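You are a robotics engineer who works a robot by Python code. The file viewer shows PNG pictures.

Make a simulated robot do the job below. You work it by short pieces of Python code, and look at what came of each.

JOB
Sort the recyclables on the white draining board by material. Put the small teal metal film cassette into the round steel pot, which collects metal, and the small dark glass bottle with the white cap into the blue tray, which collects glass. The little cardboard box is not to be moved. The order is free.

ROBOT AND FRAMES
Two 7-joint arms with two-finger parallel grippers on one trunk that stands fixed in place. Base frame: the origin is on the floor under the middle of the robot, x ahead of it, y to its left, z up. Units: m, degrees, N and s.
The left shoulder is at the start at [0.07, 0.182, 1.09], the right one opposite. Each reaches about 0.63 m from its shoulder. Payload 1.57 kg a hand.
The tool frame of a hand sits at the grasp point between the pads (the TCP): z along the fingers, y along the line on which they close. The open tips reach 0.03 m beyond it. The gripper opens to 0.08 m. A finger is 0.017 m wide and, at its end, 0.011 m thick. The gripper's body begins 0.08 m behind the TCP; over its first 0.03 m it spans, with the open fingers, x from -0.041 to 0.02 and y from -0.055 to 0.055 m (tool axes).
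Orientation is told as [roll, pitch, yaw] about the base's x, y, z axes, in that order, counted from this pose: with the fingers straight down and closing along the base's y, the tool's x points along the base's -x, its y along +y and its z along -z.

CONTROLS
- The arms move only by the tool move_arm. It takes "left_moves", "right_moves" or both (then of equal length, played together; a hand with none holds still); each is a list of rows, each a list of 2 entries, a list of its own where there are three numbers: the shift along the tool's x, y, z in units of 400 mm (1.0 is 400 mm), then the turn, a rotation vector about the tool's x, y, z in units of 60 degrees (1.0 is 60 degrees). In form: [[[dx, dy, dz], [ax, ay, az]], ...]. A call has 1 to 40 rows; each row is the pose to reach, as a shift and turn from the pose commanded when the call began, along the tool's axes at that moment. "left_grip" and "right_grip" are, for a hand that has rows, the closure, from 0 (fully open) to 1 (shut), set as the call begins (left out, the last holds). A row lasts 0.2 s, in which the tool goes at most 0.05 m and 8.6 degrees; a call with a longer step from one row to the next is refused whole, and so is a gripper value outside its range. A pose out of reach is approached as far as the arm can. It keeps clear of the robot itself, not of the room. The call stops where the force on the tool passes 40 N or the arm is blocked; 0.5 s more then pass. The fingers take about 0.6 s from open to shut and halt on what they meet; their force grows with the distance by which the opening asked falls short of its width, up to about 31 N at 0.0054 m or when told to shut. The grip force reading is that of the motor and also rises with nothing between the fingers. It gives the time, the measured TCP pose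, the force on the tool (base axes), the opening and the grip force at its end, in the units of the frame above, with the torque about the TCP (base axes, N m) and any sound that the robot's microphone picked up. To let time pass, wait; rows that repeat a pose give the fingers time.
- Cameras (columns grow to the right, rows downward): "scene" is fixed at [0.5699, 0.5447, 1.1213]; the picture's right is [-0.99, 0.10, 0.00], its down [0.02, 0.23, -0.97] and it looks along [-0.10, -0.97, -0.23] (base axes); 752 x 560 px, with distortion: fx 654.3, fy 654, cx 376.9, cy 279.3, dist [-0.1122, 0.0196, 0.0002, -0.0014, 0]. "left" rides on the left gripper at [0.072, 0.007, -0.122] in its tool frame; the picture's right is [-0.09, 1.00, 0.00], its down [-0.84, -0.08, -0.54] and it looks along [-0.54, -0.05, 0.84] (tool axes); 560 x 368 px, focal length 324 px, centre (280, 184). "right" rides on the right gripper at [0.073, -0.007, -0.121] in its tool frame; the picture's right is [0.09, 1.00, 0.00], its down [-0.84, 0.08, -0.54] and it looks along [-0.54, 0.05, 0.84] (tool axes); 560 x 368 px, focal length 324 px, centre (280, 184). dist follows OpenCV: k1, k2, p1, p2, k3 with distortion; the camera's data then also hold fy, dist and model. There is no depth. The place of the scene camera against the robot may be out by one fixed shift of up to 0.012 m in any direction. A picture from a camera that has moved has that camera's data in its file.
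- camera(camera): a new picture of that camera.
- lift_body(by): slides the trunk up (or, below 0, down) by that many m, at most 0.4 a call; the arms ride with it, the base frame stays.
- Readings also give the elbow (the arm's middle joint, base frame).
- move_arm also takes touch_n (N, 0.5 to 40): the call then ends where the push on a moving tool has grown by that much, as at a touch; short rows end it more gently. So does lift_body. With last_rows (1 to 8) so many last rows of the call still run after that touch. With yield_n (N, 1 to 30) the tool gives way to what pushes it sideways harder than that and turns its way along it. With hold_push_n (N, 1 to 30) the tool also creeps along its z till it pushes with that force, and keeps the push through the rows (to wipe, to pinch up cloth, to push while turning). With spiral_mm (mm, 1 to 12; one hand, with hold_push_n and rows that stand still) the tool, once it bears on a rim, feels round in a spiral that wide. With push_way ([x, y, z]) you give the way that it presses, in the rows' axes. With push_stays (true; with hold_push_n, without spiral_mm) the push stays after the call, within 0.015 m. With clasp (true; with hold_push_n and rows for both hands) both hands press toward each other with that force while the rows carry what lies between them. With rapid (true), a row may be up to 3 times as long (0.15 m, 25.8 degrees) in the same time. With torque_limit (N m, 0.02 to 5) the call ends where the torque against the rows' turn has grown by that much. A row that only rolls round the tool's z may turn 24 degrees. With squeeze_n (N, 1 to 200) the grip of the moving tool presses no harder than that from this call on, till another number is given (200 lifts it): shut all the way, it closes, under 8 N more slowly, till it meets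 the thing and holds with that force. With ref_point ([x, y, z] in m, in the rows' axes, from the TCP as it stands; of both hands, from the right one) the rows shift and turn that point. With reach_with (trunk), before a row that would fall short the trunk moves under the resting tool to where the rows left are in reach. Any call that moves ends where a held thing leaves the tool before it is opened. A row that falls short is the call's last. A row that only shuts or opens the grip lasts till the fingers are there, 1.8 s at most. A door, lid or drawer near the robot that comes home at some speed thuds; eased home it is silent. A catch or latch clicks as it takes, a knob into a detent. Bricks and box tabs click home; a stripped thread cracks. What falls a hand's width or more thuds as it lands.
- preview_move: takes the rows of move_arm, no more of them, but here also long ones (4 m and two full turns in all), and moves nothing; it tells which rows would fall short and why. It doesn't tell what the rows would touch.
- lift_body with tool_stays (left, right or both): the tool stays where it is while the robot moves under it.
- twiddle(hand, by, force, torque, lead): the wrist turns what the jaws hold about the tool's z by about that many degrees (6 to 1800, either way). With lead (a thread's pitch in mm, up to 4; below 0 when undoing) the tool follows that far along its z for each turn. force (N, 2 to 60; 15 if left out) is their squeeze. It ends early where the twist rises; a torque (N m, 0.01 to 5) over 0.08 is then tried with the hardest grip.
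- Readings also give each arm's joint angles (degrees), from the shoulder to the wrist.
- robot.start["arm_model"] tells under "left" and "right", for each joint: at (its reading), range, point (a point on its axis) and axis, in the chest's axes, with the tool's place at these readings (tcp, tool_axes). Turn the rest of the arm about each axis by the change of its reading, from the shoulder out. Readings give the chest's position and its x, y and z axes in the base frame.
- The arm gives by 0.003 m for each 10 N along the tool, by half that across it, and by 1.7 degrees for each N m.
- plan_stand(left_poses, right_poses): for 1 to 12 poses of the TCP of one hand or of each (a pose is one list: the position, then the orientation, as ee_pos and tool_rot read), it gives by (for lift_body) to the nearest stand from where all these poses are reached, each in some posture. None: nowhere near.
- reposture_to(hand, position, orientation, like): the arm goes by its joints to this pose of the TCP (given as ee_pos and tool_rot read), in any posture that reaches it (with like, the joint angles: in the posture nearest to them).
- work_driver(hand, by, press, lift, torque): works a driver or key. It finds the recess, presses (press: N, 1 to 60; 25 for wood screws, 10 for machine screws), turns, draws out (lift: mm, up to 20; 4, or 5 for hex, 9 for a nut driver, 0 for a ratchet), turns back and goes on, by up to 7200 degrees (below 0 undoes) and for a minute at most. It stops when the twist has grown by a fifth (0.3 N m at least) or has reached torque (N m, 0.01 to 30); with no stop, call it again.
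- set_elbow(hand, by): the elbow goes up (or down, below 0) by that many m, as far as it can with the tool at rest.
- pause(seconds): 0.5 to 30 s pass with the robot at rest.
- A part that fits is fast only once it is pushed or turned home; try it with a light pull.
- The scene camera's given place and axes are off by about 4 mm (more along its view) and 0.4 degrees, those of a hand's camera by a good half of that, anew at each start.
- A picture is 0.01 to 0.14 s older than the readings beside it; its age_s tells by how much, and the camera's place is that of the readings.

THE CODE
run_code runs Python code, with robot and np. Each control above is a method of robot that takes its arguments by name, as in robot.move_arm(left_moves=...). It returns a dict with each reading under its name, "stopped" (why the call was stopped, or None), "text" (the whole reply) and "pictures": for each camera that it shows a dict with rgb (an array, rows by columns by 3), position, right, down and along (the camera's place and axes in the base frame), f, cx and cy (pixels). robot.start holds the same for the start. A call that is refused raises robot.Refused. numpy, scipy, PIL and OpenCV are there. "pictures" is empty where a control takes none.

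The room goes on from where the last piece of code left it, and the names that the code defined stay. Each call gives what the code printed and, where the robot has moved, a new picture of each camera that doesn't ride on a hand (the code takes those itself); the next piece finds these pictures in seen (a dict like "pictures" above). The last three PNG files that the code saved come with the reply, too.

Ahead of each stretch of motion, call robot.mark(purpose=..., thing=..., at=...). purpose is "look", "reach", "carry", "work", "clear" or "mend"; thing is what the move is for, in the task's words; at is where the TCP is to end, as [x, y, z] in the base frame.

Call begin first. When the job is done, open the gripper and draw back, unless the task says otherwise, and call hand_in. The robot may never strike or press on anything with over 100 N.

Request:
begin()

```text
The code runs in /workdir/runs/start0.
t: 0.0
left_ee_pos: [0.3293, -0.0109, 1.0974]
left_tool_rot: [0.0, 0.1, 0.0]
left_wrist_force: [-0.5, 0.5, 0.2]
left_ft_torque: [0.02, 0.0, 0.01]
left_finger_gap: 0.0798
left_gripper_force: 0.0
left_joint angles: [122.9, -2.1, -76.7, 59.4, -65.3, 115.2, -109.0]
left_elbow: [0.2512, 0.1526, 1.2112]
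right_ee_pos: [0.2157, -0.2496, 1.1598]
right_tool_rot: [0.2, 0.1, 0.0]
right_wrist_force: [-0.1, 0.2, -0.1]
right_ft_torque: [-0.01, -0.01, 0.01]
right_finger_gap: 0.0799
right_gripper_force: 0.1
right_joint angles: [12.5, 140.9, 26.8, 93.3, -30.0, 115.2, -154.7]
right_elbow: [0.0506, -0.312, 1.2656]
trunk travel left (down, up): [-0.728, 0.212]
chest position: [0.0028, -0.0008, 1.0909]
chest axes: [[1.0, -0.0004, -0.0018], [0.0004, 1.0, 0.0014], [0.0018, -0.0014, 1.0]]
at 0 s; pictures: scene
```

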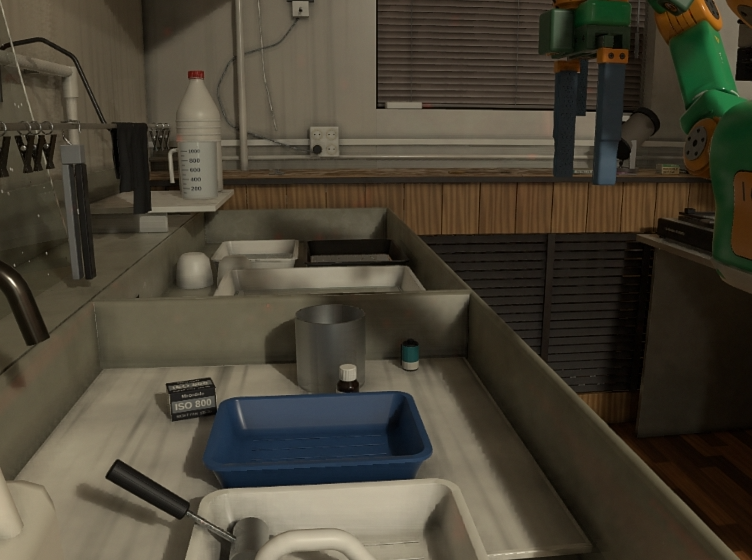

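```python
from PIL import Image
import json
print(robot.start.keys())
print(robot.start['arm_model'])
P={}
for c in ['scene','left','right']:
    r=robot.camera(camera=c)
    p=r['pictures'][c]; P[c]=p
    print(c,{k:v for k,v in p.items() if k!='rgb'})
im=Image.fromarray(P['scene']['rgb']).crop((140,270,500,520)).resize((1440,1000),Image.LANCZOS); im.save('s.png')
Image.fromarray(P['left']['rgb']).resize((1120,736),Image.LANCZOS).save('l.png')
Image.fromarray(P['right']['rgb']).resize((1120,736),Image.LANCZOS).save('r.png')
```

```text
dict_keys(['stopped', 'text', 't', 'left_ee_pos', 'left_tool_rot', 'left_wrist_force', 'left_ft_torque', 'left_finger_gap', 'left_gripper_force', 'left_joint angles', 'left_elbow', 'right_ee_pos', 'right_tool_rot', 'right_wrist_force', 'right_ft_torque', 'right_finger_gap', 'right_gripper_force', 'right_joint angles', 'right_elbow', 'trunk travel left (down, up)', 'chest position', 'chest axes', 'pictures', 'arm_model'])
{'left': {'at': [122.87, -2.07, -76.69, 59.44, -65.33, 115.15, -108.98], 'range': [[-66.0, 170.0], [-23.0, 147.0], [-147.0, 147.0], [2.0, 144.0], [-164.0, 164.0], [-115.0, 115.0], [-172.0, 172.0]], 'point': [[0.0681, 0.1313, -0.0003], [0.0681, 0.1835, -0.0003], [0.123, 0.1812, 0.0353], [0.2477, 0.154, 0.1224], [0.2846, 0.1092, 0.1585], [0.3247, -0.008, 0.2171], [0.3249, -0.0081, 0.1621]], 'axis': [[0.0, -1.0, 0.0014], [-0.5442, 0.0012, 0.8389], [-0.8384, 0.0354, -0.5439], [0.5226, -0.2312, -0.8206], [-0.293, 0.8552, -0.4275], [0.9457, 0.325, 0.002], [-0.0028, 0.002, 1.0]], 'slides': [False, False, False, False, False, False, False], 'tcp': [0.3253, -0.0084, 0.0071], 'tool_axes': [[-1.0, 0.0003, -0.0028], [0.0003, 1.0, -0.002], [0.0028, -0.002, -1.0]]}, 'right': {'at': [12.51, 140.88, 26.84, 93.33, -30.01, 115.22, -154.71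], 'range': [[-66.0, 170.0], [-23.0, 147.0], [-147.0, 147.0], [2.0, 144.0], [-164.0, 164.0], [-115.0, 115.0], [-172.0, 172.0]], 'point': [[0.0681, -0.1283, 0.0001], [0.0681, -0.1805, 0.0002], [0.057, -0.2218, 0.0498], [0.0492, -0.3102, 0.1763], [0.0992, -0.2989, 0.2214], [0.2112, -0.2459, 0.28], [0.2113, -0.246, 0.225]], 'axis': [[0.0, -1.0, 0.0014], [-0.9759, -0.0003, -0.2182], [-0.1693, -0.6299, 0.758], [-0.5635, 0.6929, 0.4499], [0.8171, 0.3869, 0.4275], [-0.4269, 0.9043, -0.0026], [0.0025, -0.0017, -1.0]], 'slides': [False, False, False, False, False, False, False], 'tcp': [0.2117, -0.2462, 0.07], 'tool_axes': [[-1.0, 0.0004, -0.0025], [0.0004, 1.0, -0.0017], [0.0025, -0.0017, -1.0]]}}
scene {'position': array([0.5699, 0.5447, 1.1213]), 'right': array([-0.9949,  0.1013,  0.    ]), 'down': array([ 0.0232,  0.2275, -0.9735]), 'along': array([-0.0986, -0.9685, -0.2287]), 'f': 654.3, 'cx': 376.9, 'cy': 279.3, 'fy': 654.0, 'dist': array([-0.1122,  0.0196,  0.0002, -0.0014,  0.    ]), 'model': 'radial', 'age_s': 0.117}
left {'position': array([ 0.2578, -0.0058,  1.2177]), 'right': array([0.0929, 0.9957, 0.0022]), 'down': array([ 0.8372, -0.0793,  0.541 ]), 'along': array([ 0.5388, -0.0484, -0.841 ]), 'f': 323.7, 'cx': 280.0, 'cy': 184.0, 'age_s': 0.051}
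right {'position': array([ 0.1437, -0.2558,  1.2805]), 'right': array([-0.0897,  0.9959,  0.0015]), 'down': array([0.8373, 0.0746, 0.5416]), 'along': array([ 0.5393,  0.0499, -0.8406]), 'f': 323.7, 'cx': 280.0, 'cy': 184.0, 'age_s': 0.019}
at 0 s; pictures: s.png, l.png, r.png
```

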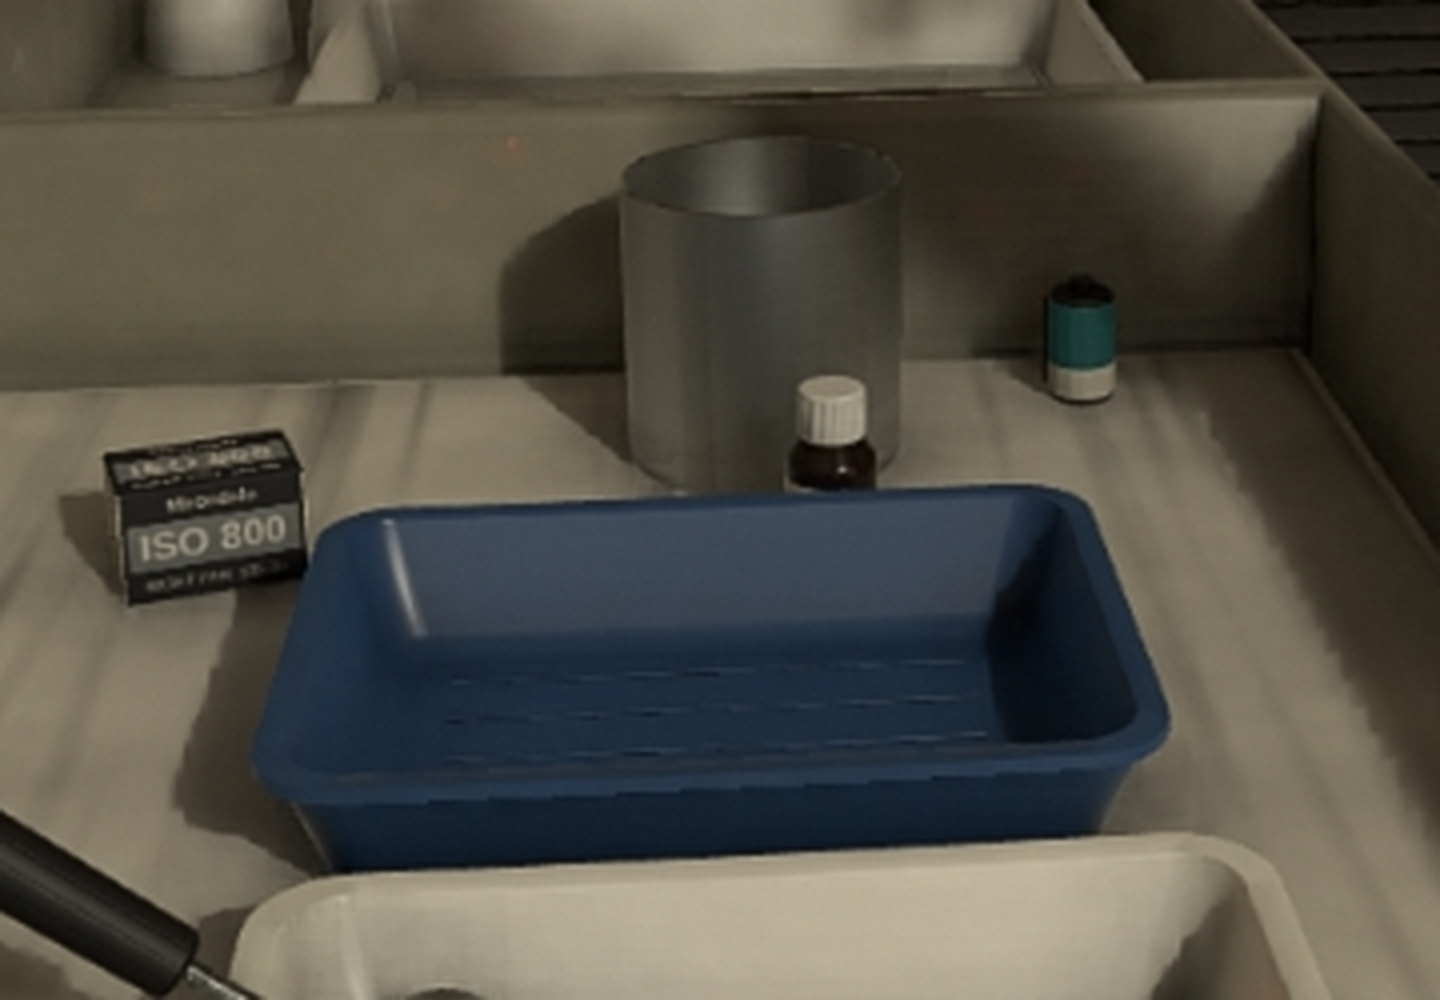

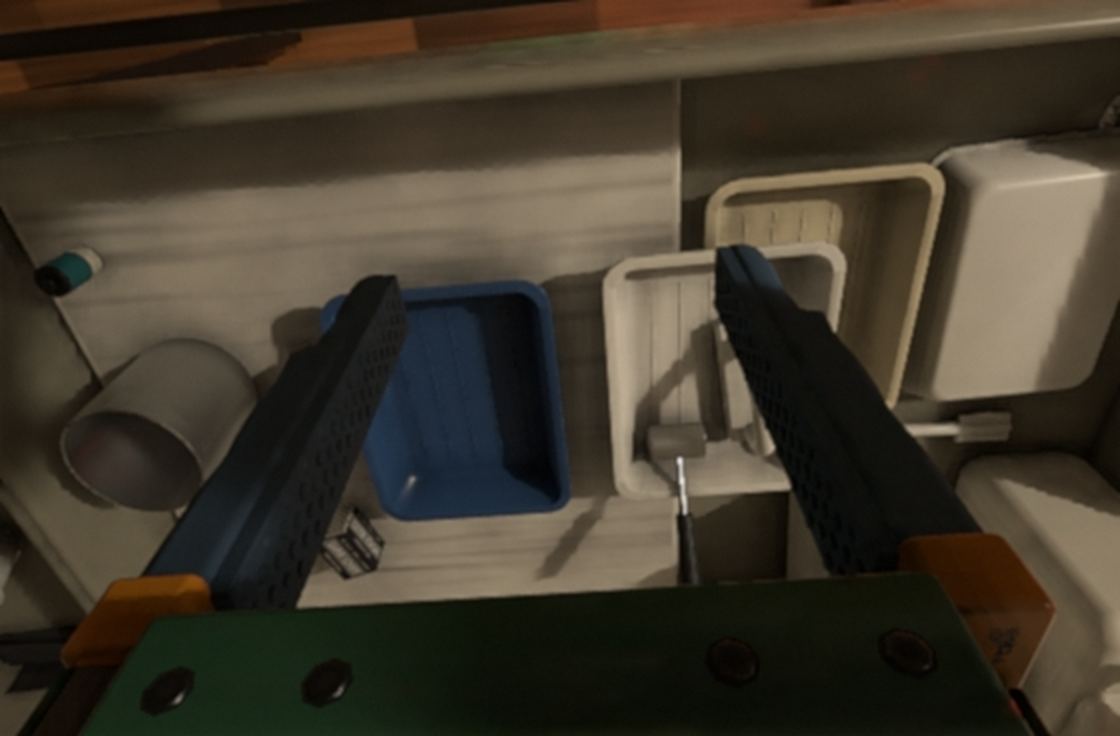

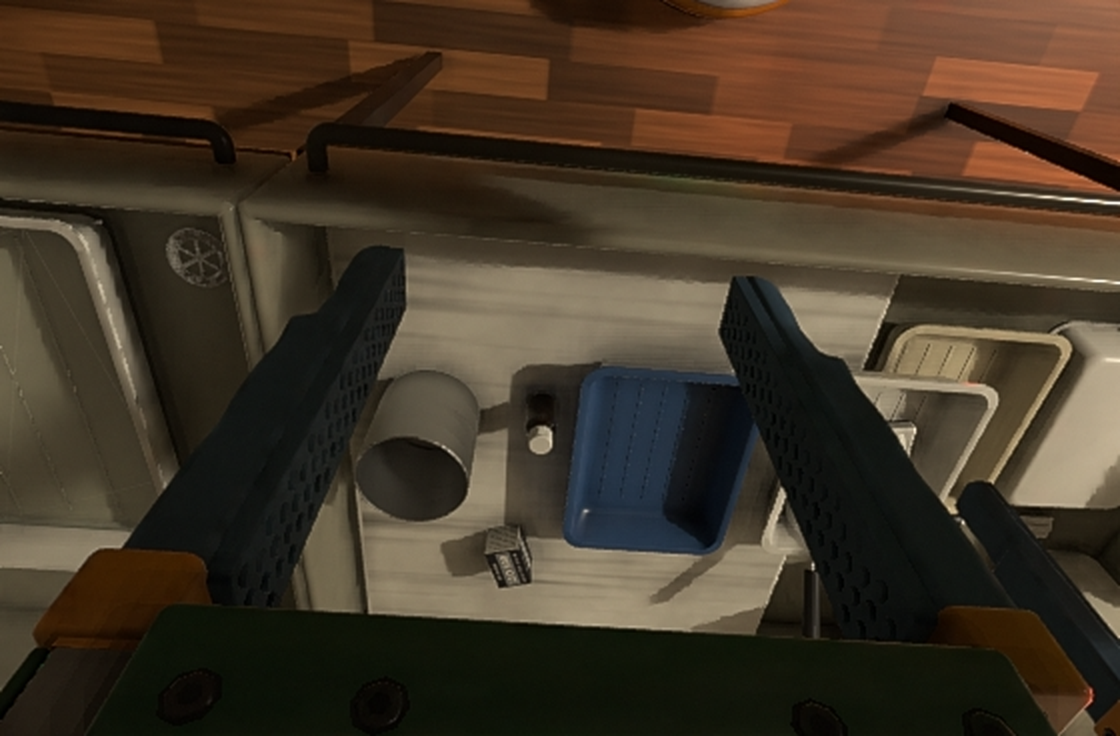

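```python
import cv2
def ray(p,u,v):
    if 'dist' in p:
        K=np.array([[p['f'],0,p['cx']],[0,p.get('fy',p['f']),p['cy']],[0,0,1]])
        x,y=cv2.undistortPoints(np.array([[[u,v]]],float),K,np.array(p['dist']))[0,0]
    else: x,y=(u-p['cx'])/p['f'],(v-p['cy'])/p['f']
    d=x*np.array(p['right'])+y*np.array(p['down'])+np.array(p['along'])
    return np.array(p['position']),d/np.linalg.norm(d)
def tri(*rs):
    A=np.zeros((3,3));b=np.zeros(3)
    for o,d in rs:
        M=np.eye(3)-np.outer(d,d);A+=M;b+=M@o
    X=np.linalg.solve(A,b)
    return X.round(4),[round(float(np.linalg.norm(np.cross(X-o,d))),4) for o,d in rs]
def onz(r,z):
    o,d=r; return (o+d*(z-o[2])/d[2]).round(4)
def proj(p,X):
    X=np.array(X)-p['position']; x,y,z=X@p['right'],X@p['down'],X@p['along']; x/=z;y/=z
    if 'dist' in p:
        k1,k2,p1,p2,k3=p['dist']; r2=x*x+y*y; s=1+k1*r2+k2*r2*r2
        x,y=x*s+2*p1*x*y+p2*(r2+2*x*x), y*s+p1*(r2+2*y*y)+2*p2*x*y
    return np.array([p['cx']+p['f']*x,p['cy']+p.get('fy',p['f'])*y])
S=lambda u,v:ray(P['scene'],140+u/4-.5,270+v/4-.5)
L=lambda u,v:ray(P['left'],u/2-.5,v/2-.5)
R=lambda u,v:ray(P['right'],u/2-.5,v/2-.5)
print('cass top',tri(S(1081,289),L(52,281)))
print('cap top',tri(S(832,384),R(540,441)))
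print('pot rim',tri(S(762,177),L(131,460),R(412,479)))
print('tray corner far-left',tri(S(340,520),R(572,540),L(392,513)))
print('tray corner near-left',tri(S(265,785),R(716,548),L(565,505)))
print('tray corner near-right',tri(S(1165,740),L(540,287)))
print('tray corner far-right',tri(S(1078,495),L(328,302),R(592,372)))
print('board corner',tri(S(1298,350),R(332,229)))
print('board corner2',tri(ray(P['scene'],590,549),R(899,276),L(679,80)))
def crop(p,box,s,name):
    im=Image.fromarray(p['rgb']).crop(box); im.resize((im.width*s,im.height*s),Image.BICUBIC).save(name)
crop(P['scene'],(280,295,440,405),8,'s.png')
crop(P['left'],(0,100,160,270),6,'l.png')
crop(P['right'],(160,160,320,300),7,'r.png')
```

```text
cass top (array([ 0.4221, -0.3823,  0.8015]), [0.0045, 0.0045])
cap top (array([ 0.5241, -0.2417,  0.8202]), [0.0045, 0.0045])
pot rim (array([ 0.5425, -0.3498,  0.857 ]), [0.0053, 0.0043, 0.0013])
tray corner far-left (array([ 0.6738, -0.1973,  0.7963]), [0.0072, 0.0029, 0.0048])
tray corner near-left (array([ 0.6745, -0.0396,  0.7962]), [0.0053, 0.0039, 0.0017])
tray corner near-right (array([ 0.4554, -0.0385,  0.8015]), [0.001, 0.001])
tray corner far-right (array([ 0.4542, -0.1966,  0.7985]), [0.0025, 0.0043, 0.0029])
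board corner (array([ 0.3414, -0.4204,  0.7689]), [0.0106, 0.0106])
board corner2 (array([0.3399, 0.0659, 0.7594]), [0.0112, 0.0155, 0.0049])
at 0 s; pictures: s.png, l.png, r.png
```

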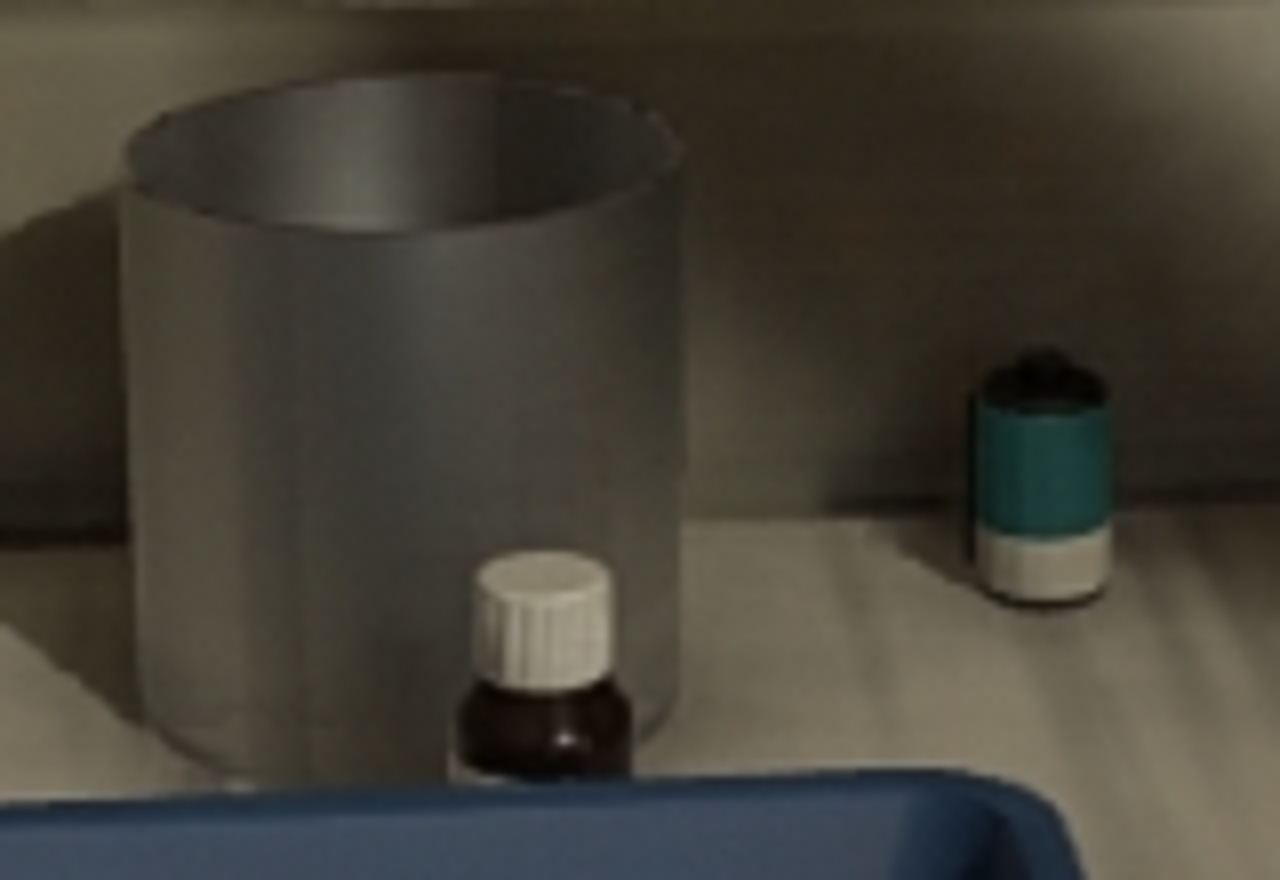

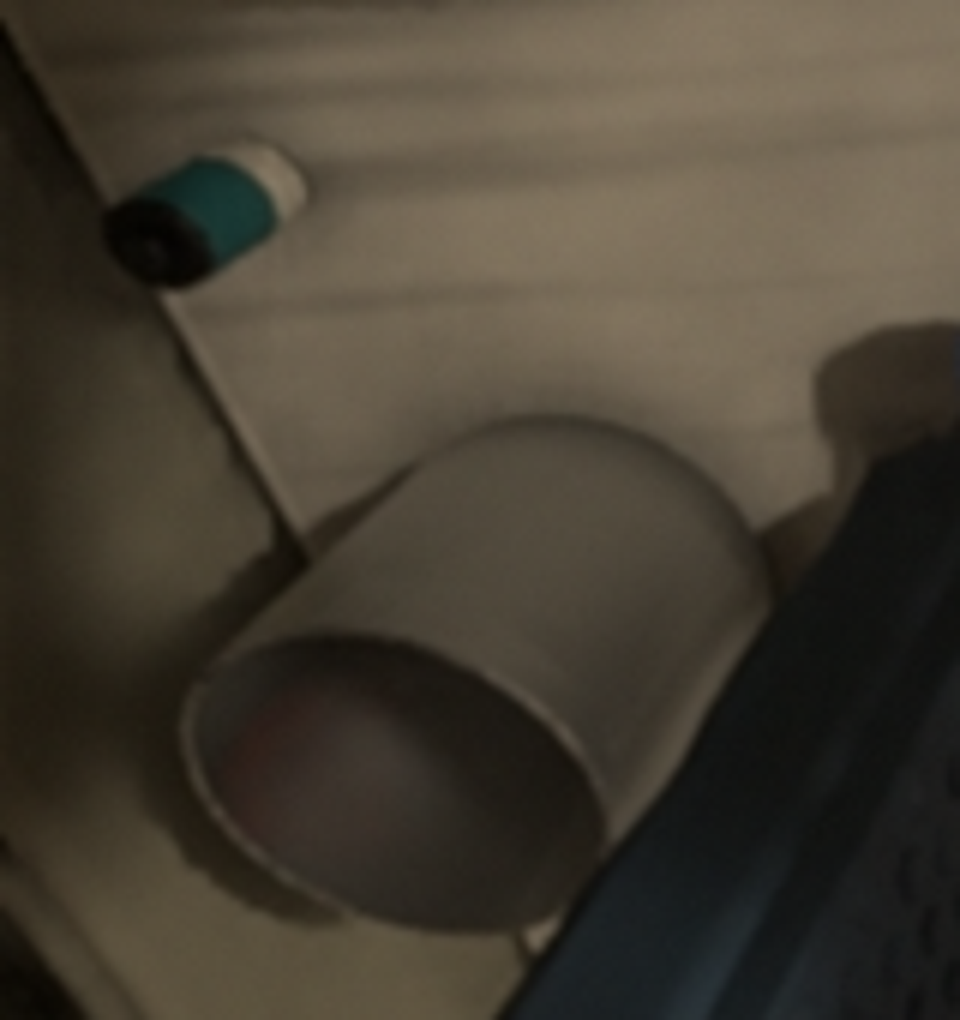

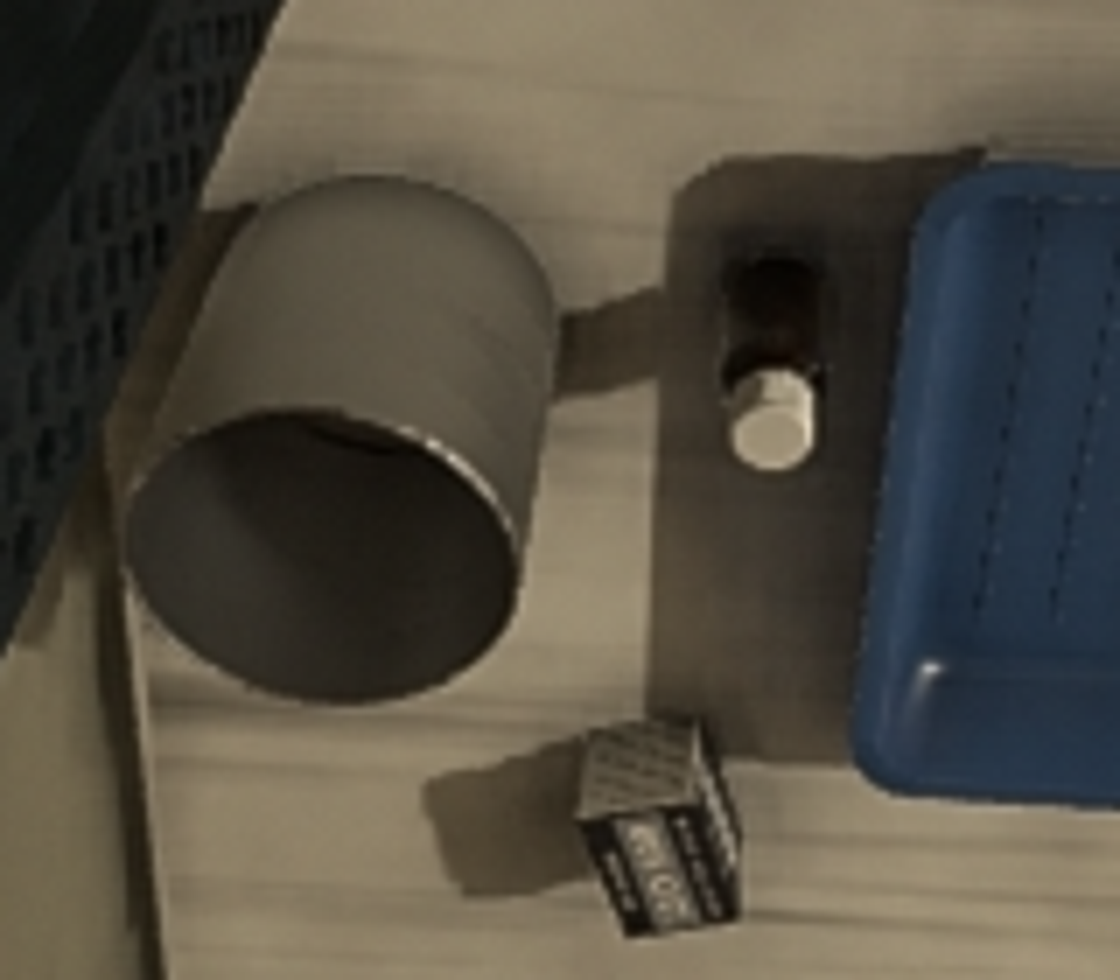

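```python
from scipy.spatial.transform import Rotation as Rot, Slerp
from scipy.optimize import least_squares
S8=lambda u,v:ray(P['scene'],280+u/8-.5,295+v/8-.5)
L6=lambda u,v:ray(P['left'],u/6-.5,100+v/6-.5)
R7=lambda u,v:ray(P['right'],160+u/7-.5,160+v/7-.5)
# pot rim fit
pl=[(186,722),(215,668),(270,640),(340,635),(430,655),(520,710),(585,780),(608,835),(540,915),(460,932),(350,912),(260,855),(205,785)]
pr=[(128,530),(145,470),(200,428),(290,408),(380,420),(460,462),(510,535),(518,590),(480,660),(400,697),(330,703),(240,680),(160,615)]
ps=[(124,155),(170,108),(280,80),(420,70),(560,84),(650,115),(682,155),(640,195),(520,226),(390,235),(250,222),(160,195)]
def rimres(q,rays): return [np.linalg.norm((o+d*(q[2]-o[2])/d[2])[:2]-q[:2])-q[3] for o,d in rays]
rl=[L6(*p) for p in pl]; rr=[R7(*p) for p in pr]; rs=[S8(*p) for p in ps]
f=least_squares(rimres,[.54,-.35,.857,.05],args=(rl+rr,)); print('rim LR',f.x.round(4),np.abs(f.fun).max())
pot=f.x
print('scene rim centre ray miss', proj(P['scene'],pot[:3]), (280+403/8-.5,295+153/8-.5))
for z in (0.745,0.75,0.755,0.76):
    print(z,'pot base L',np.round(rimres([*pot[:2],z,pot[3]],[L6(*p) for p in [(480,425),(560,413),(650,432),(720,490),(765,565)]]),4),
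      'R',np.round(rimres([*pot[:2],z,pot[3]],[R7(*p) for p in [(300,190),(370,174),(450,187),(520,240),(550,295)]]),4))
for z in (0.75,):
    print('board edge L',onz(L6(0,20),z),onz(L6(305,555),z),'R',onz(R7(125,600),z),onz(R7(168,970),z))
    print('cass base L',onz(L6(255,188),z),'cass top',onz(L6(158,243),z+.042))
    print('bottle base R',onz(R7(774,290),z),'cap',[onz(R7(770,440),zz) for zz in (.81,.82,.83)])
print('wall corner top',tri(ray(P['scene'],469.5,293),R(240,207)))
print('tray LR',tri(R(572,540),L(392,513)),tri(R(716,548),L(565,505)),tri(L(328,302),R(592,372)))
for z in (.85,.86,.87,.88): print(z,'side wall top',onz(R(238,210),z),onz(R(300,600),z),onz(ray(P['scene'],469.5,293),z),onz(ray(P['scene'],95,303),z),'front',onz(R(600,180),z),onz(R(900,212),z),onz(ray(P['scene'],700,530),z))
# FK
am=robot.start['arm_model']['right']
def fk(q,am=am):
    T=np.eye(4); pts=[]
    for i in range(7):
        a=np.array(am['axis'][i]);a/=np.linalg.norm(a);p=np.array(am['point'][i])
        Rm=Rot.from_rotvec(a*np.radians(q[i]-am['at'][i])).as_matrix()
        M=np.eye(4);M[:3,:3]=Rm;M[:3,3]=p-Rm@p
        pts.append(T[:3,:3]@p+T[:3,3]);T=T@M
    return T[:3,:3]@np.array(am['tcp'])+T[:3,3],T[:3,:3]@np.array(am['tool_axes']).T,pts
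for e in (2,10,20,30,40):
    q=list(am['at']);q[3]=e;_,_,pts=fk(q);print(e,np.linalg.norm(pts[5]-pts[1]))
```

```text
rim LR [ 0.5464 -0.3504  0.852   0.0487] 0.002473822968775276
scene rim centre ray miss [329.63092364 320.02458758] (329.875, 313.625)
0.745 pot base L [-0.0007 -0.0016 -0.0003 -0.0028 -0.0017] R [-0.0016 -0.0018 -0.0017 -0.0032 -0.0028]
0.75 pot base L [0.0006 0.0016 0.0039 0.0013 0.001 ] R [ 0.0007  0.0013  0.0017 -0.0006 -0.0015]
0.755 pot base L [0.0022 0.0049 0.008  0.0054 0.0038] R [0.0031 0.0046 0.0051 0.0021 0.0001]
0.76 pot base L [0.0043 0.0084 0.0122 0.0095 0.0069] R [0.0057 0.0078 0.0085 0.005  0.0018]
board edge L [ 0.3765 -0.4318  0.75  ] [ 0.5362 -0.4327  0.75  ] R [ 0.6652 -0.4366  0.75  ] [ 0.8463 -0.4359  0.75  ]
cass base L [ 0.425  -0.3911  0.75  ] cass top [ 0.4214 -0.3865  0.792 ]
bottle base R [ 0.5263 -0.2406  0.75  ] cap [array([ 0.5324, -0.2398,  0.81  ]), array([ 0.5241, -0.2401,  0.82  ]), array([ 0.5158, -0.2405,  0.83  ])]
wall corner top (array([ 0.3119, -0.4602,  0.8547]), [0.0051, 0.0051])
tray LR (array([ 0.6669, -0.1959,  0.7982]), [0.0011, 0.0011]) (array([ 0.6692, -0.0396,  0.7978]), [0.0011, 0.0011]) (array([ 0.4602, -0.1978,  0.7864]), [0.0011, 0.0011])
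0.85 side wall top [ 0.3109 -0.4614  0.85  ] [ 0.7245 -0.4717  0.85  ] [ 0.3093 -0.4891  0.85  ] [ 0.9177 -0.4851  0.85  ] front [ 0.2685 -0.2178  0.85  ] [ 0.2719 -0.0105  0.85  ] [0.3051 0.1837 0.85  ]
0.86 side wall top [ 0.307  -0.4566  0.86  ] [ 0.711  -0.4667  0.86  ] [ 0.3189 -0.451   0.86  ] [ 0.9049 -0.4472  0.86  ] front [ 0.2656 -0.2187  0.86  ] [ 0.269  -0.0162  0.86  ] [0.3149 0.197  0.86  ]
0.87 side wall top [ 0.3031 -0.4518  0.87  ] [ 0.6975 -0.4617  0.87  ] [ 0.3285 -0.4129  0.87  ] [ 0.8921 -0.4092  0.87  ] front [ 0.2627 -0.2196  0.87  ] [ 0.266  -0.0219  0.87  ] [0.3246 0.2103 0.87  ]
0.88 side wall top [ 0.2992 -0.4471  0.88  ] [ 0.6841 -0.4567  0.88  ] [ 0.3381 -0.3748  0.88  ] [ 0.8793 -0.3713  0.88  ] front [ 0.2598 -0.2205  0.88  ] [ 0.263  -0.0276  0.88  ] [0.3344 0.2236 0.88  ]
2 0.42066676716201595
10 0.42225679906178093
20 0.4213559960284477
30 0.41725349784218163
40 0.40998067905658453
at 0 s; pictures: none, as the robot has not moved
```

```python
def cropg(p,box,s,name,g=0.6):
    a=(255*(p['rgb']/255.)**g).astype(np.uint8)
    im=Image.fromarray(a).crop(box); im.resize((im.width*s,im.height*s),Image.BICUBIC).save(name)
cropg(P['scene'],(520,0,680,200),6,'s.png')
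cropg(P['right'],(0,100,280,368),4,'r.png',0.5)
cropg(P['right'],(280,100,560,368),4,'l.png',0.5)
R0=np.diag([-1.,1,-1])
def rpy2R(a): return Rot.from_euler('xyz',a,degrees=True).as_matrix()@R0
st=robot.start
Rr=rpy2R(st['right_tool_rot']); pr0=np.array(st['right_ee_pos'])
def totool(r): return Rr.T@(r[0]-pr0),Rr.T@r[1]
def onx(r,x): o,d=totool(r); return (o+d*(x-o[0])/d[0]).round(4)
def ony(r,y): o,d=totool(r); return (o+d*(y-o[1])/d[1]).round(4)
for p in [(403,249),(360,249),(313,315),(290,318),(125,548),(207,590)]: print(p,onx(R(*p),.0085),onx(R(*p),.011),ony(R(*p),-.04))
for p in [(735,277),(772,279),(820,355),(843,360),(1005,607),(940,612)]: print(p,onx(R(*p),.0085),onx(R(*p),.011),ony(R(*p),.04))
Rl=rpy2R(st['left_tool_rot']); pl0=np.array(st['left_ee_pos'])
for z in (0.03,0,-0.03,-0.06,-0.08):
    print(z,[((proj(P['scene'],pl0+Rl@np.array([x,y,z]))-[520,0]+.5)*6).round() for x,y in [(-.0085,.051),(.0085,.051),(-.0085,-.04),(.0085,-.04)]])
```

```text
(403, 249) [ 0.0085 -0.0386  0.0263] [ 0.011  -0.0374  0.0205] [ 0.0059 -0.04    0.0324]
(360, 249) [ 0.0085 -0.0484  0.0242] [ 0.011  -0.0467  0.0185] [ 0.021  -0.04   -0.0042]
(313, 315) [ 0.0085 -0.0488 -0.0091] [ 0.011  -0.0471 -0.0135] [ 0.0215 -0.04   -0.0318]
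(290, 318) [ 0.0085 -0.0525 -0.011 ] [ 0.011  -0.0507 -0.0153] [ 0.0256 -0.04   -0.0403]
(125, 548) [ 0.0085 -0.0519 -0.0679] [ 0.011  -0.0501 -0.07  ] [ 0.0249 -0.04   -0.0815]
(207, 590) [ 0.0085 -0.0401 -0.073 ] [ 0.011  -0.0387 -0.0749] [ 0.0087 -0.04   -0.0732]
(735, 277) [0.0085 0.0429 0.0264] [0.011  0.041  0.0206] [0.0123 0.04   0.0177]
(772, 279) [0.0085 0.0524 0.027 ] [0.011  0.0501 0.0213] [ 0.0221  0.04   -0.0044]
(820, 355) [ 0.0085  0.0523 -0.009 ] [ 0.011   0.05   -0.0134] [ 0.022   0.04   -0.0327]
(843, 360) [ 0.0085  0.0566 -0.0103] [ 0.011   0.0541 -0.0146] [ 0.0254  0.04   -0.0396]
(1005, 607) [ 0.0085  0.0556 -0.0686] [ 0.011   0.0532 -0.0707] [ 0.0247  0.04   -0.0818]
(940, 612) [ 0.0085  0.0465 -0.07  ] [ 0.011   0.0445 -0.072 ] [ 0.0165  0.04   -0.0763]
0.03 [array([ 470., 1180.]), array([ 586., 1180.]), array([ 226., 1119.]), array([ 327., 1119.])]
0 [array([484., 957.]), array([602., 958.]), array([235., 927.]), array([338., 928.])]
-0.03 [array([497., 730.]), array([616., 732.]), array([244., 732.]), array([348., 734.])]
-0.06 [array([510., 499.]), array([629., 502.]), array([253., 534.]), array([357., 537.])]
-0.08 [array([517., 343.]), array([638., 348.]), array([258., 401.]), array([363., 404.])]
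at 0 s; pictures: s.png, r.png, l.png
```

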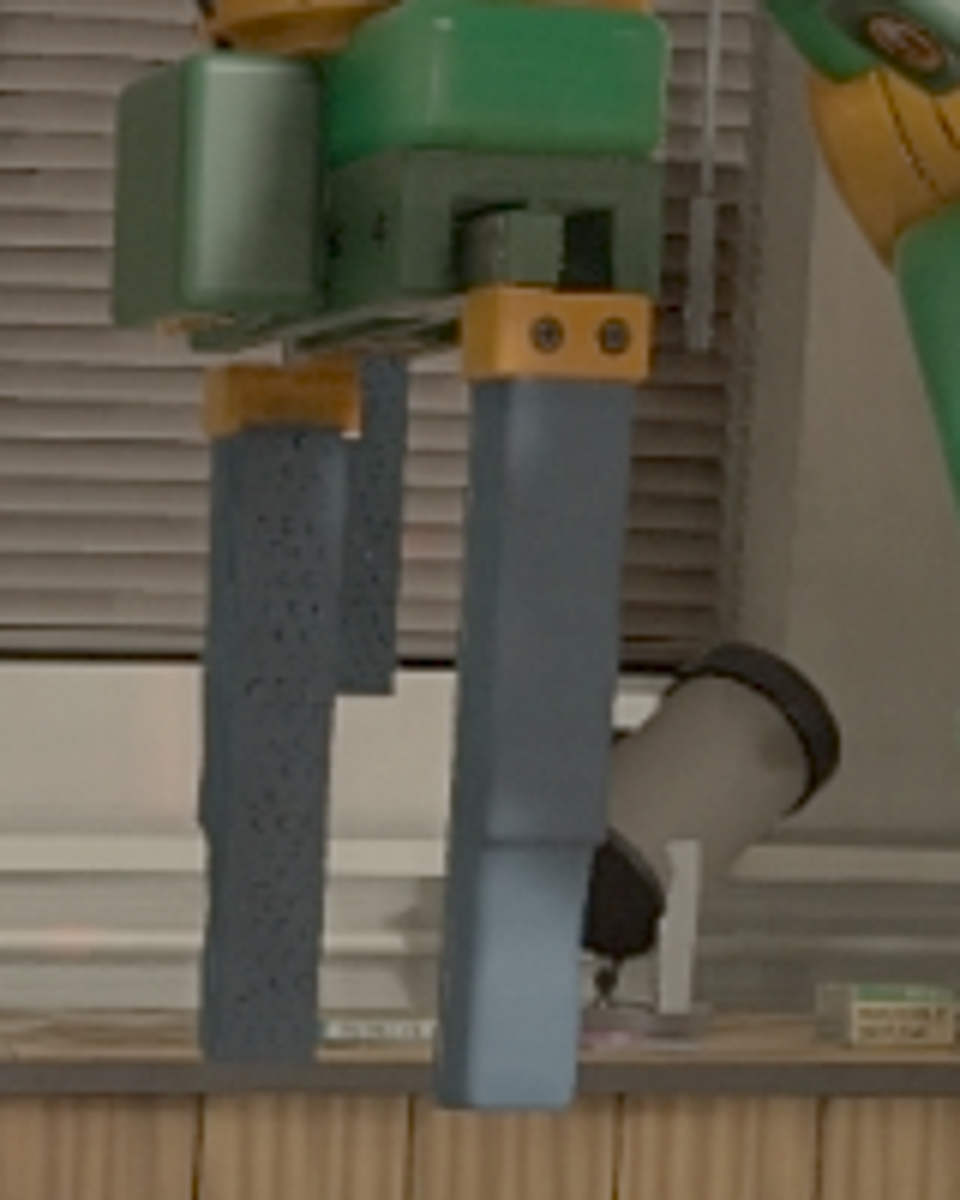

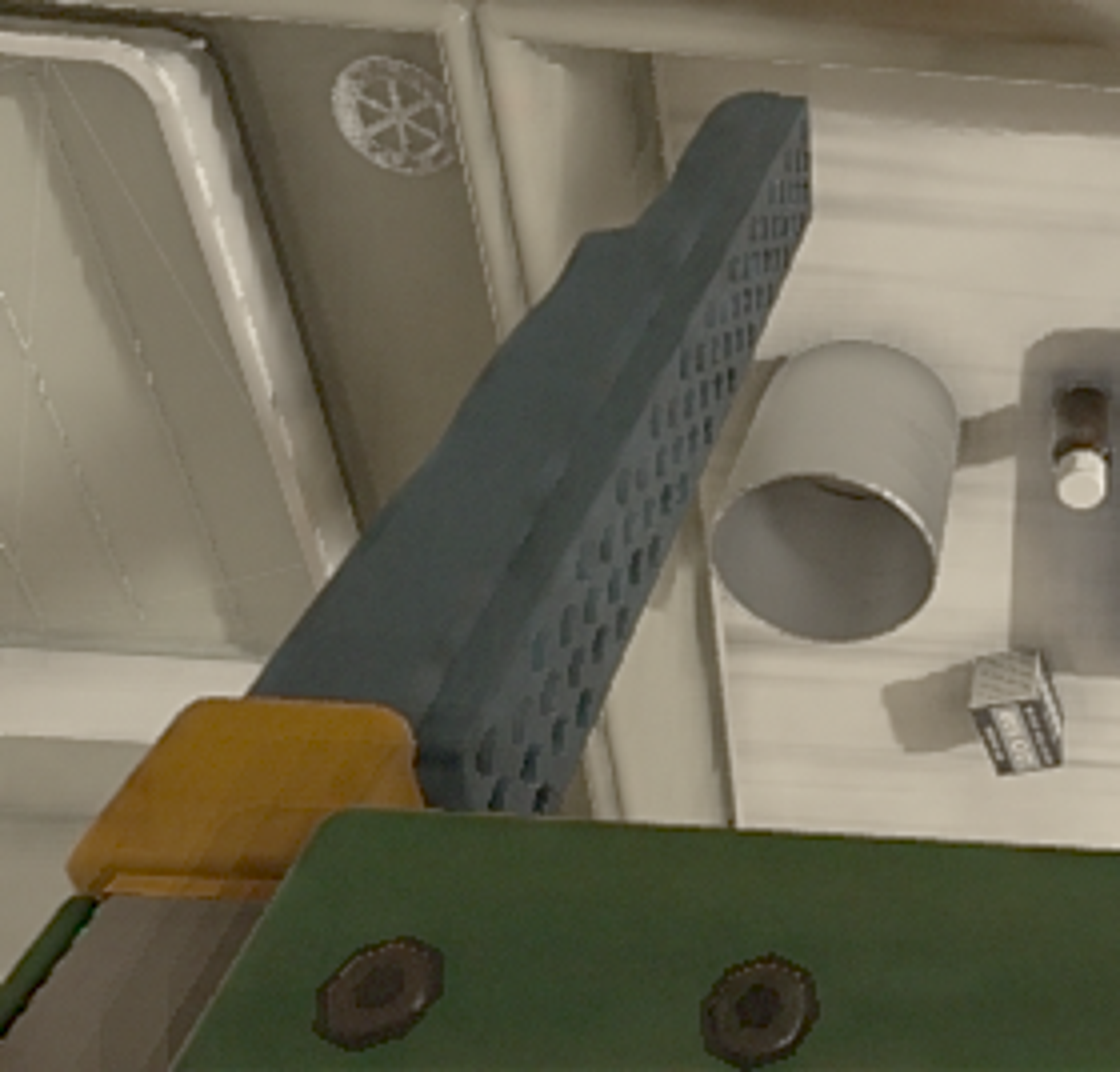

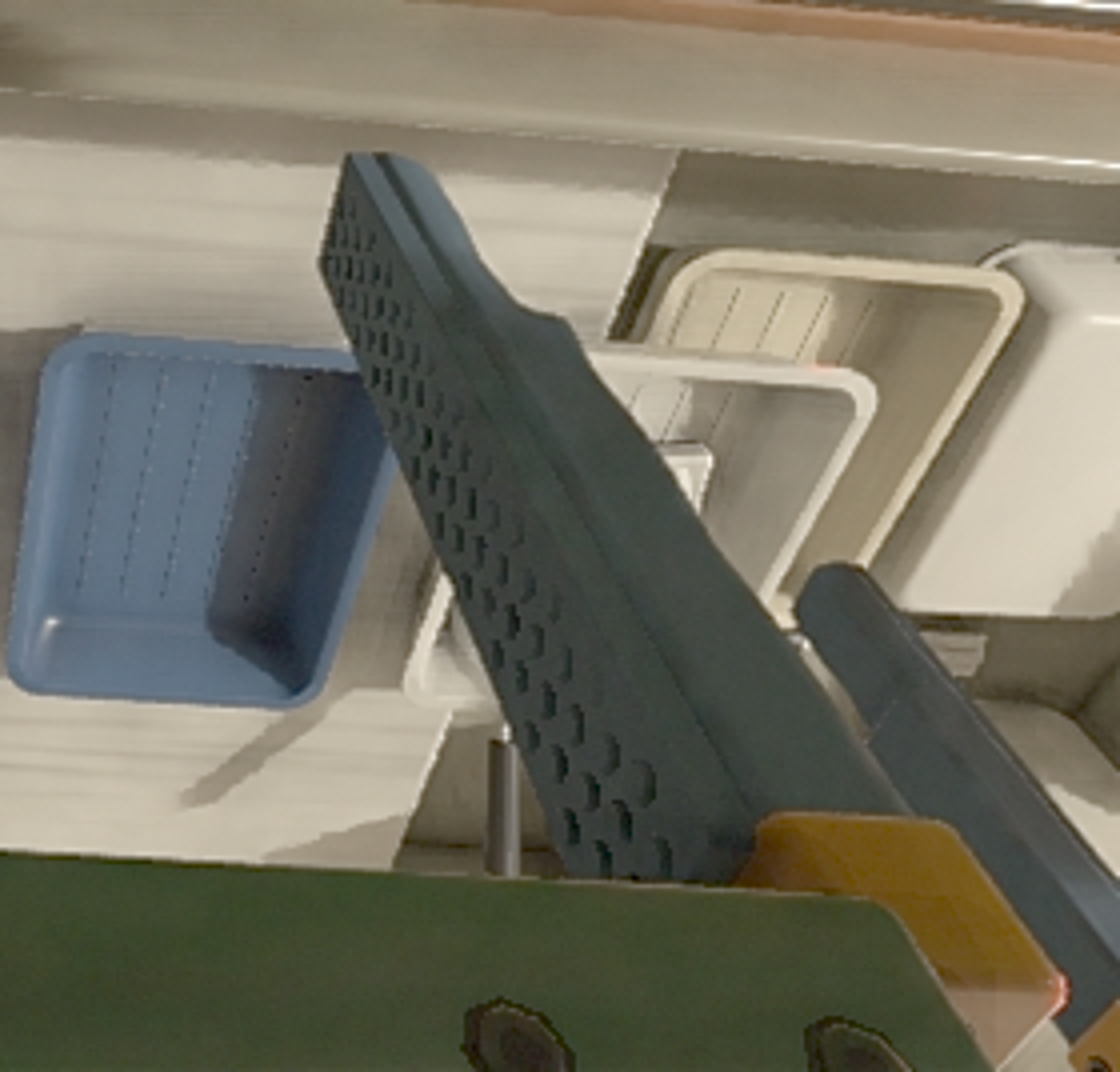

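```python
from scipy.interpolate import CubicSpline, PchipInterpolator
def ori(th,psi): return rpy2R([0,-th,psi])
def R2rpy(Rm): return Rot.from_matrix(Rm@R0).as_euler('xyz',degrees=True)
def pose(r): return np.array(r['right_ee_pos']),rpy2R(r['right_tool_rot'])
def rows_from(p0,Ra,poses):
    return [[list(map(float,Ra.T@(p-p0)/.4)),list(map(float,np.degrees(Rot.from_matrix(Ra.T@Rb).as_rotvec())/60))] for p,Rb in poses]
def path(p0,Ra,wps,vmax=.04,wmax=7.5,ease=2):
    ps=np.array([p0]+[w[0] for w in wps]); rv=np.array([np.zeros(3)]+[Rot.from_matrix(w[1]@Ra.T).as_rotvec() for w in wps])
    d=np.maximum(np.linalg.norm(np.diff(ps,axis=0),axis=1)/vmax,np.degrees(np.linalg.norm(np.diff(rv,axis=0),axis=1))/wmax)
    t=np.r_[0,np.cumsum(d)]; fp=PchipInterpolator(t,ps); fr=PchipInterpolator(t,rv)
    u=np.linspace(0,t[-1],600)
    c=np.r_[0,np.cumsum(np.maximum(np.linalg.norm(np.diff(fp(u),axis=0),axis=1)/vmax,np.degrees(np.linalg.norm(np.diff(fr(u),axis=0),axis=1))/wmax))]
    n=int(np.ceil(c[-1]+ease)); w=np.array([min(1,(i+1)/(ease+1),(n-i)/(ease+1)) for i in range(n)])
    s=np.cumsum(w)/w.sum()*c[-1]; uu=np.interp(s,c,u)
    return [(fp(x),Rot.from_rotvec(fr(x)).as_matrix()@Ra) for x in uu]
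def tcp_at(X,Rm,s): return np.array(X)-Rm[:,2]*s
def P6(p,Rm): return [float(x) for x in list(p)+list(R2rpy(Rm))]
sh=np.array([.0709,-.1813]); u=(pot[:2]-sh)/np.linalg.norm(pot[:2]-sh); psi_pot=np.degrees(np.arctan2(u[1],u[0])); print(psi_pot)
for th in (24,26,27,28,30):
    Rm=ori(th,psi_pot); p=tcp_at([*(pot[:2]+u*.015),.785],Rm,.018)
    w=p-Rm[:,2]*.21
    r=robot.plan_stand(right_poses=[P6(p,Rm)])
    print(th,p.round(3),np.linalg.norm(w[:2]-sh).round(4),w[2].round(3),r['text'])
Rg=ori(27,-60); pg=tcp_at([.423,-.388,.782],Rg,.018)
print(robot.plan_stand(right_poses=[P6(pg,Rg),P6(pg-Rg[:,2]*.07,Rg)])['text'])
print(robot.preview_move(right_moves=rows_from(pr0,Rr,path(pr0,Rr,[(pg-Rg[:,2]*.07+[0,0,.08],Rg),(pg+[0,0,.08],Rg)])))['text'])
```

```text
-19.578747999243557
24 [ 0.554 -0.353  0.801] 0.4269 0.993 by: None
26 [ 0.553 -0.353  0.801] 0.4197 0.99 by: None
27 [ 0.553 -0.353  0.801] 0.4162 0.988 by: None
28 [ 0.553 -0.353  0.801] 0.4126 0.986 by: None
30 [ 0.552 -0.352  0.801] 0.4057 0.982 by: None
by: 0.0
every row is in reach
at 0 s; pictures: scene
```

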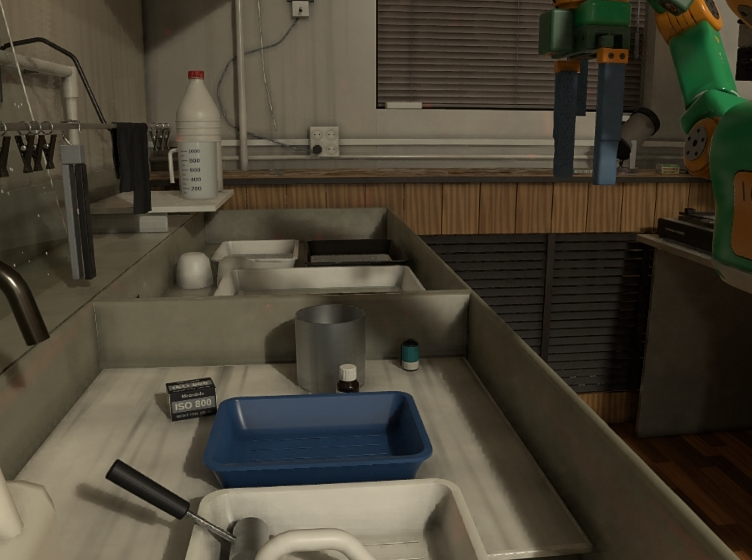

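```python
for th in (24,26,28,30,32,35,38):
  for c in (0,.015):
    Rm=ori(th,psi_pot); p=tcp_at([*(pot[:2]+u*c),.785],Rm,.018)
    w=p-Rm[:,2]*.21
    ps_=robot.plan_stand(right_poses=[P6(p,Rm)])['text']
    t=robot.preview_move(right_moves=rows_from(pr0,Rr,[(p+[0,0,.19]-np.r_[u*.04,0],Rm),(p+[0,0,.09],Rm)]))['text']
    print(th,c,np.linalg.norm(w[:2]-sh).round(4),ps_,'|',t)
```

```text
24 0 0.4119 by: None | right hand would fall short: row 2 (row 2: joint 1, 2 at its end (1 is at the shoulder); short by 0.024 m and 0.0 degrees; another posture of the arm reaches the last pose; with reach_with the robot looks for a place from which the rows are in reach)
24 0.015 0.4269 by: None | right hand would fall short: row 2 (row 2: joint 1, 2 at its end (1 is at the shoulder); short by 0.053 m and 0.0 degrees; no clear posture reaches the last pose from here; it does with the tool turned by [-5.0, -14.0, 0.0] degrees about the base axes; with reach_with the robot looks for a place from which the rows are in reach)
26 0 0.4047 by: None | right hand would fall short: row 2 (row 2: joint 1, 2 at its end (1 is at the shoulder); short by 0.013 m and 0.0 degrees; another posture of the arm reaches the last pose; with reach_with the robot looks for a place from which the rows are in reach)
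26 0.015 0.4197 by: None | right hand would fall short: row 2 (row 2: joint 1, 2 at its end (1 is at the shoulder); short by 0.04 m and 0.0 degrees; another posture of the arm reaches the last pose; with reach_with the robot looks for a place from which the rows are in reach)
28 0 0.3976 by: -0.1 | right hand would fall short: row 2 (row 2: joint 1, 2 at its end (1 is at the shoulder); short by 0.007 m and 0.0 degrees; another posture of the arm reaches the last pose; with reach_with the robot looks for a place from which the rows are in reach)
28 0.015 0.4126 by: None | right hand would fall short: row 2 (row 2: joint 1, 2 at its end (1 is at the shoulder); short by 0.03 m and 0.0 degrees; another posture of the arm reaches the last pose; with reach_with the robot looks for a place from which the rows are in reach)
30 0 0.3907 by: -0.1 | every row is in reach
30 0.015 0.4057 by: None | right hand would fall short: row 2 (row 2: joint 1, 2 at its end (1 is at the shoulder); short by 0.021 m and 0.0 degrees; another posture of the arm reaches the last pose; with reach_with the robot looks for a place from which the rows are in reach)
32 0 0.3839 by: -0.1 | every row is in reach
32 0.015 0.3989 by: -0.1 | right hand would fall short: row 2 (row 2: joint 1, 2 at its end (1 is at the shoulder); short by 0.013 m and 0.0 degrees; another posture of the arm reaches the last pose; with reach_with the robot looks for a place from which the rows are in reach)
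35 0 0.3739 by: -0.1 | every row is in reach
35 0.015 0.3889 by: -0.1 | right hand would fall short: row 2 (row 2: joint 1, 2 at its end (1 is at the shoulder); short by 0.004 m and 0.0 degrees; another posture of the arm reaches the last pose; with reach_with the robot looks for a place from which the rows are in reach)
38 0 0.3643 by: -0.1 | every row is in reach
38 0.015 0.3793 by: -0.1 | every row is in reach
at 0 s; pictures: scene
```

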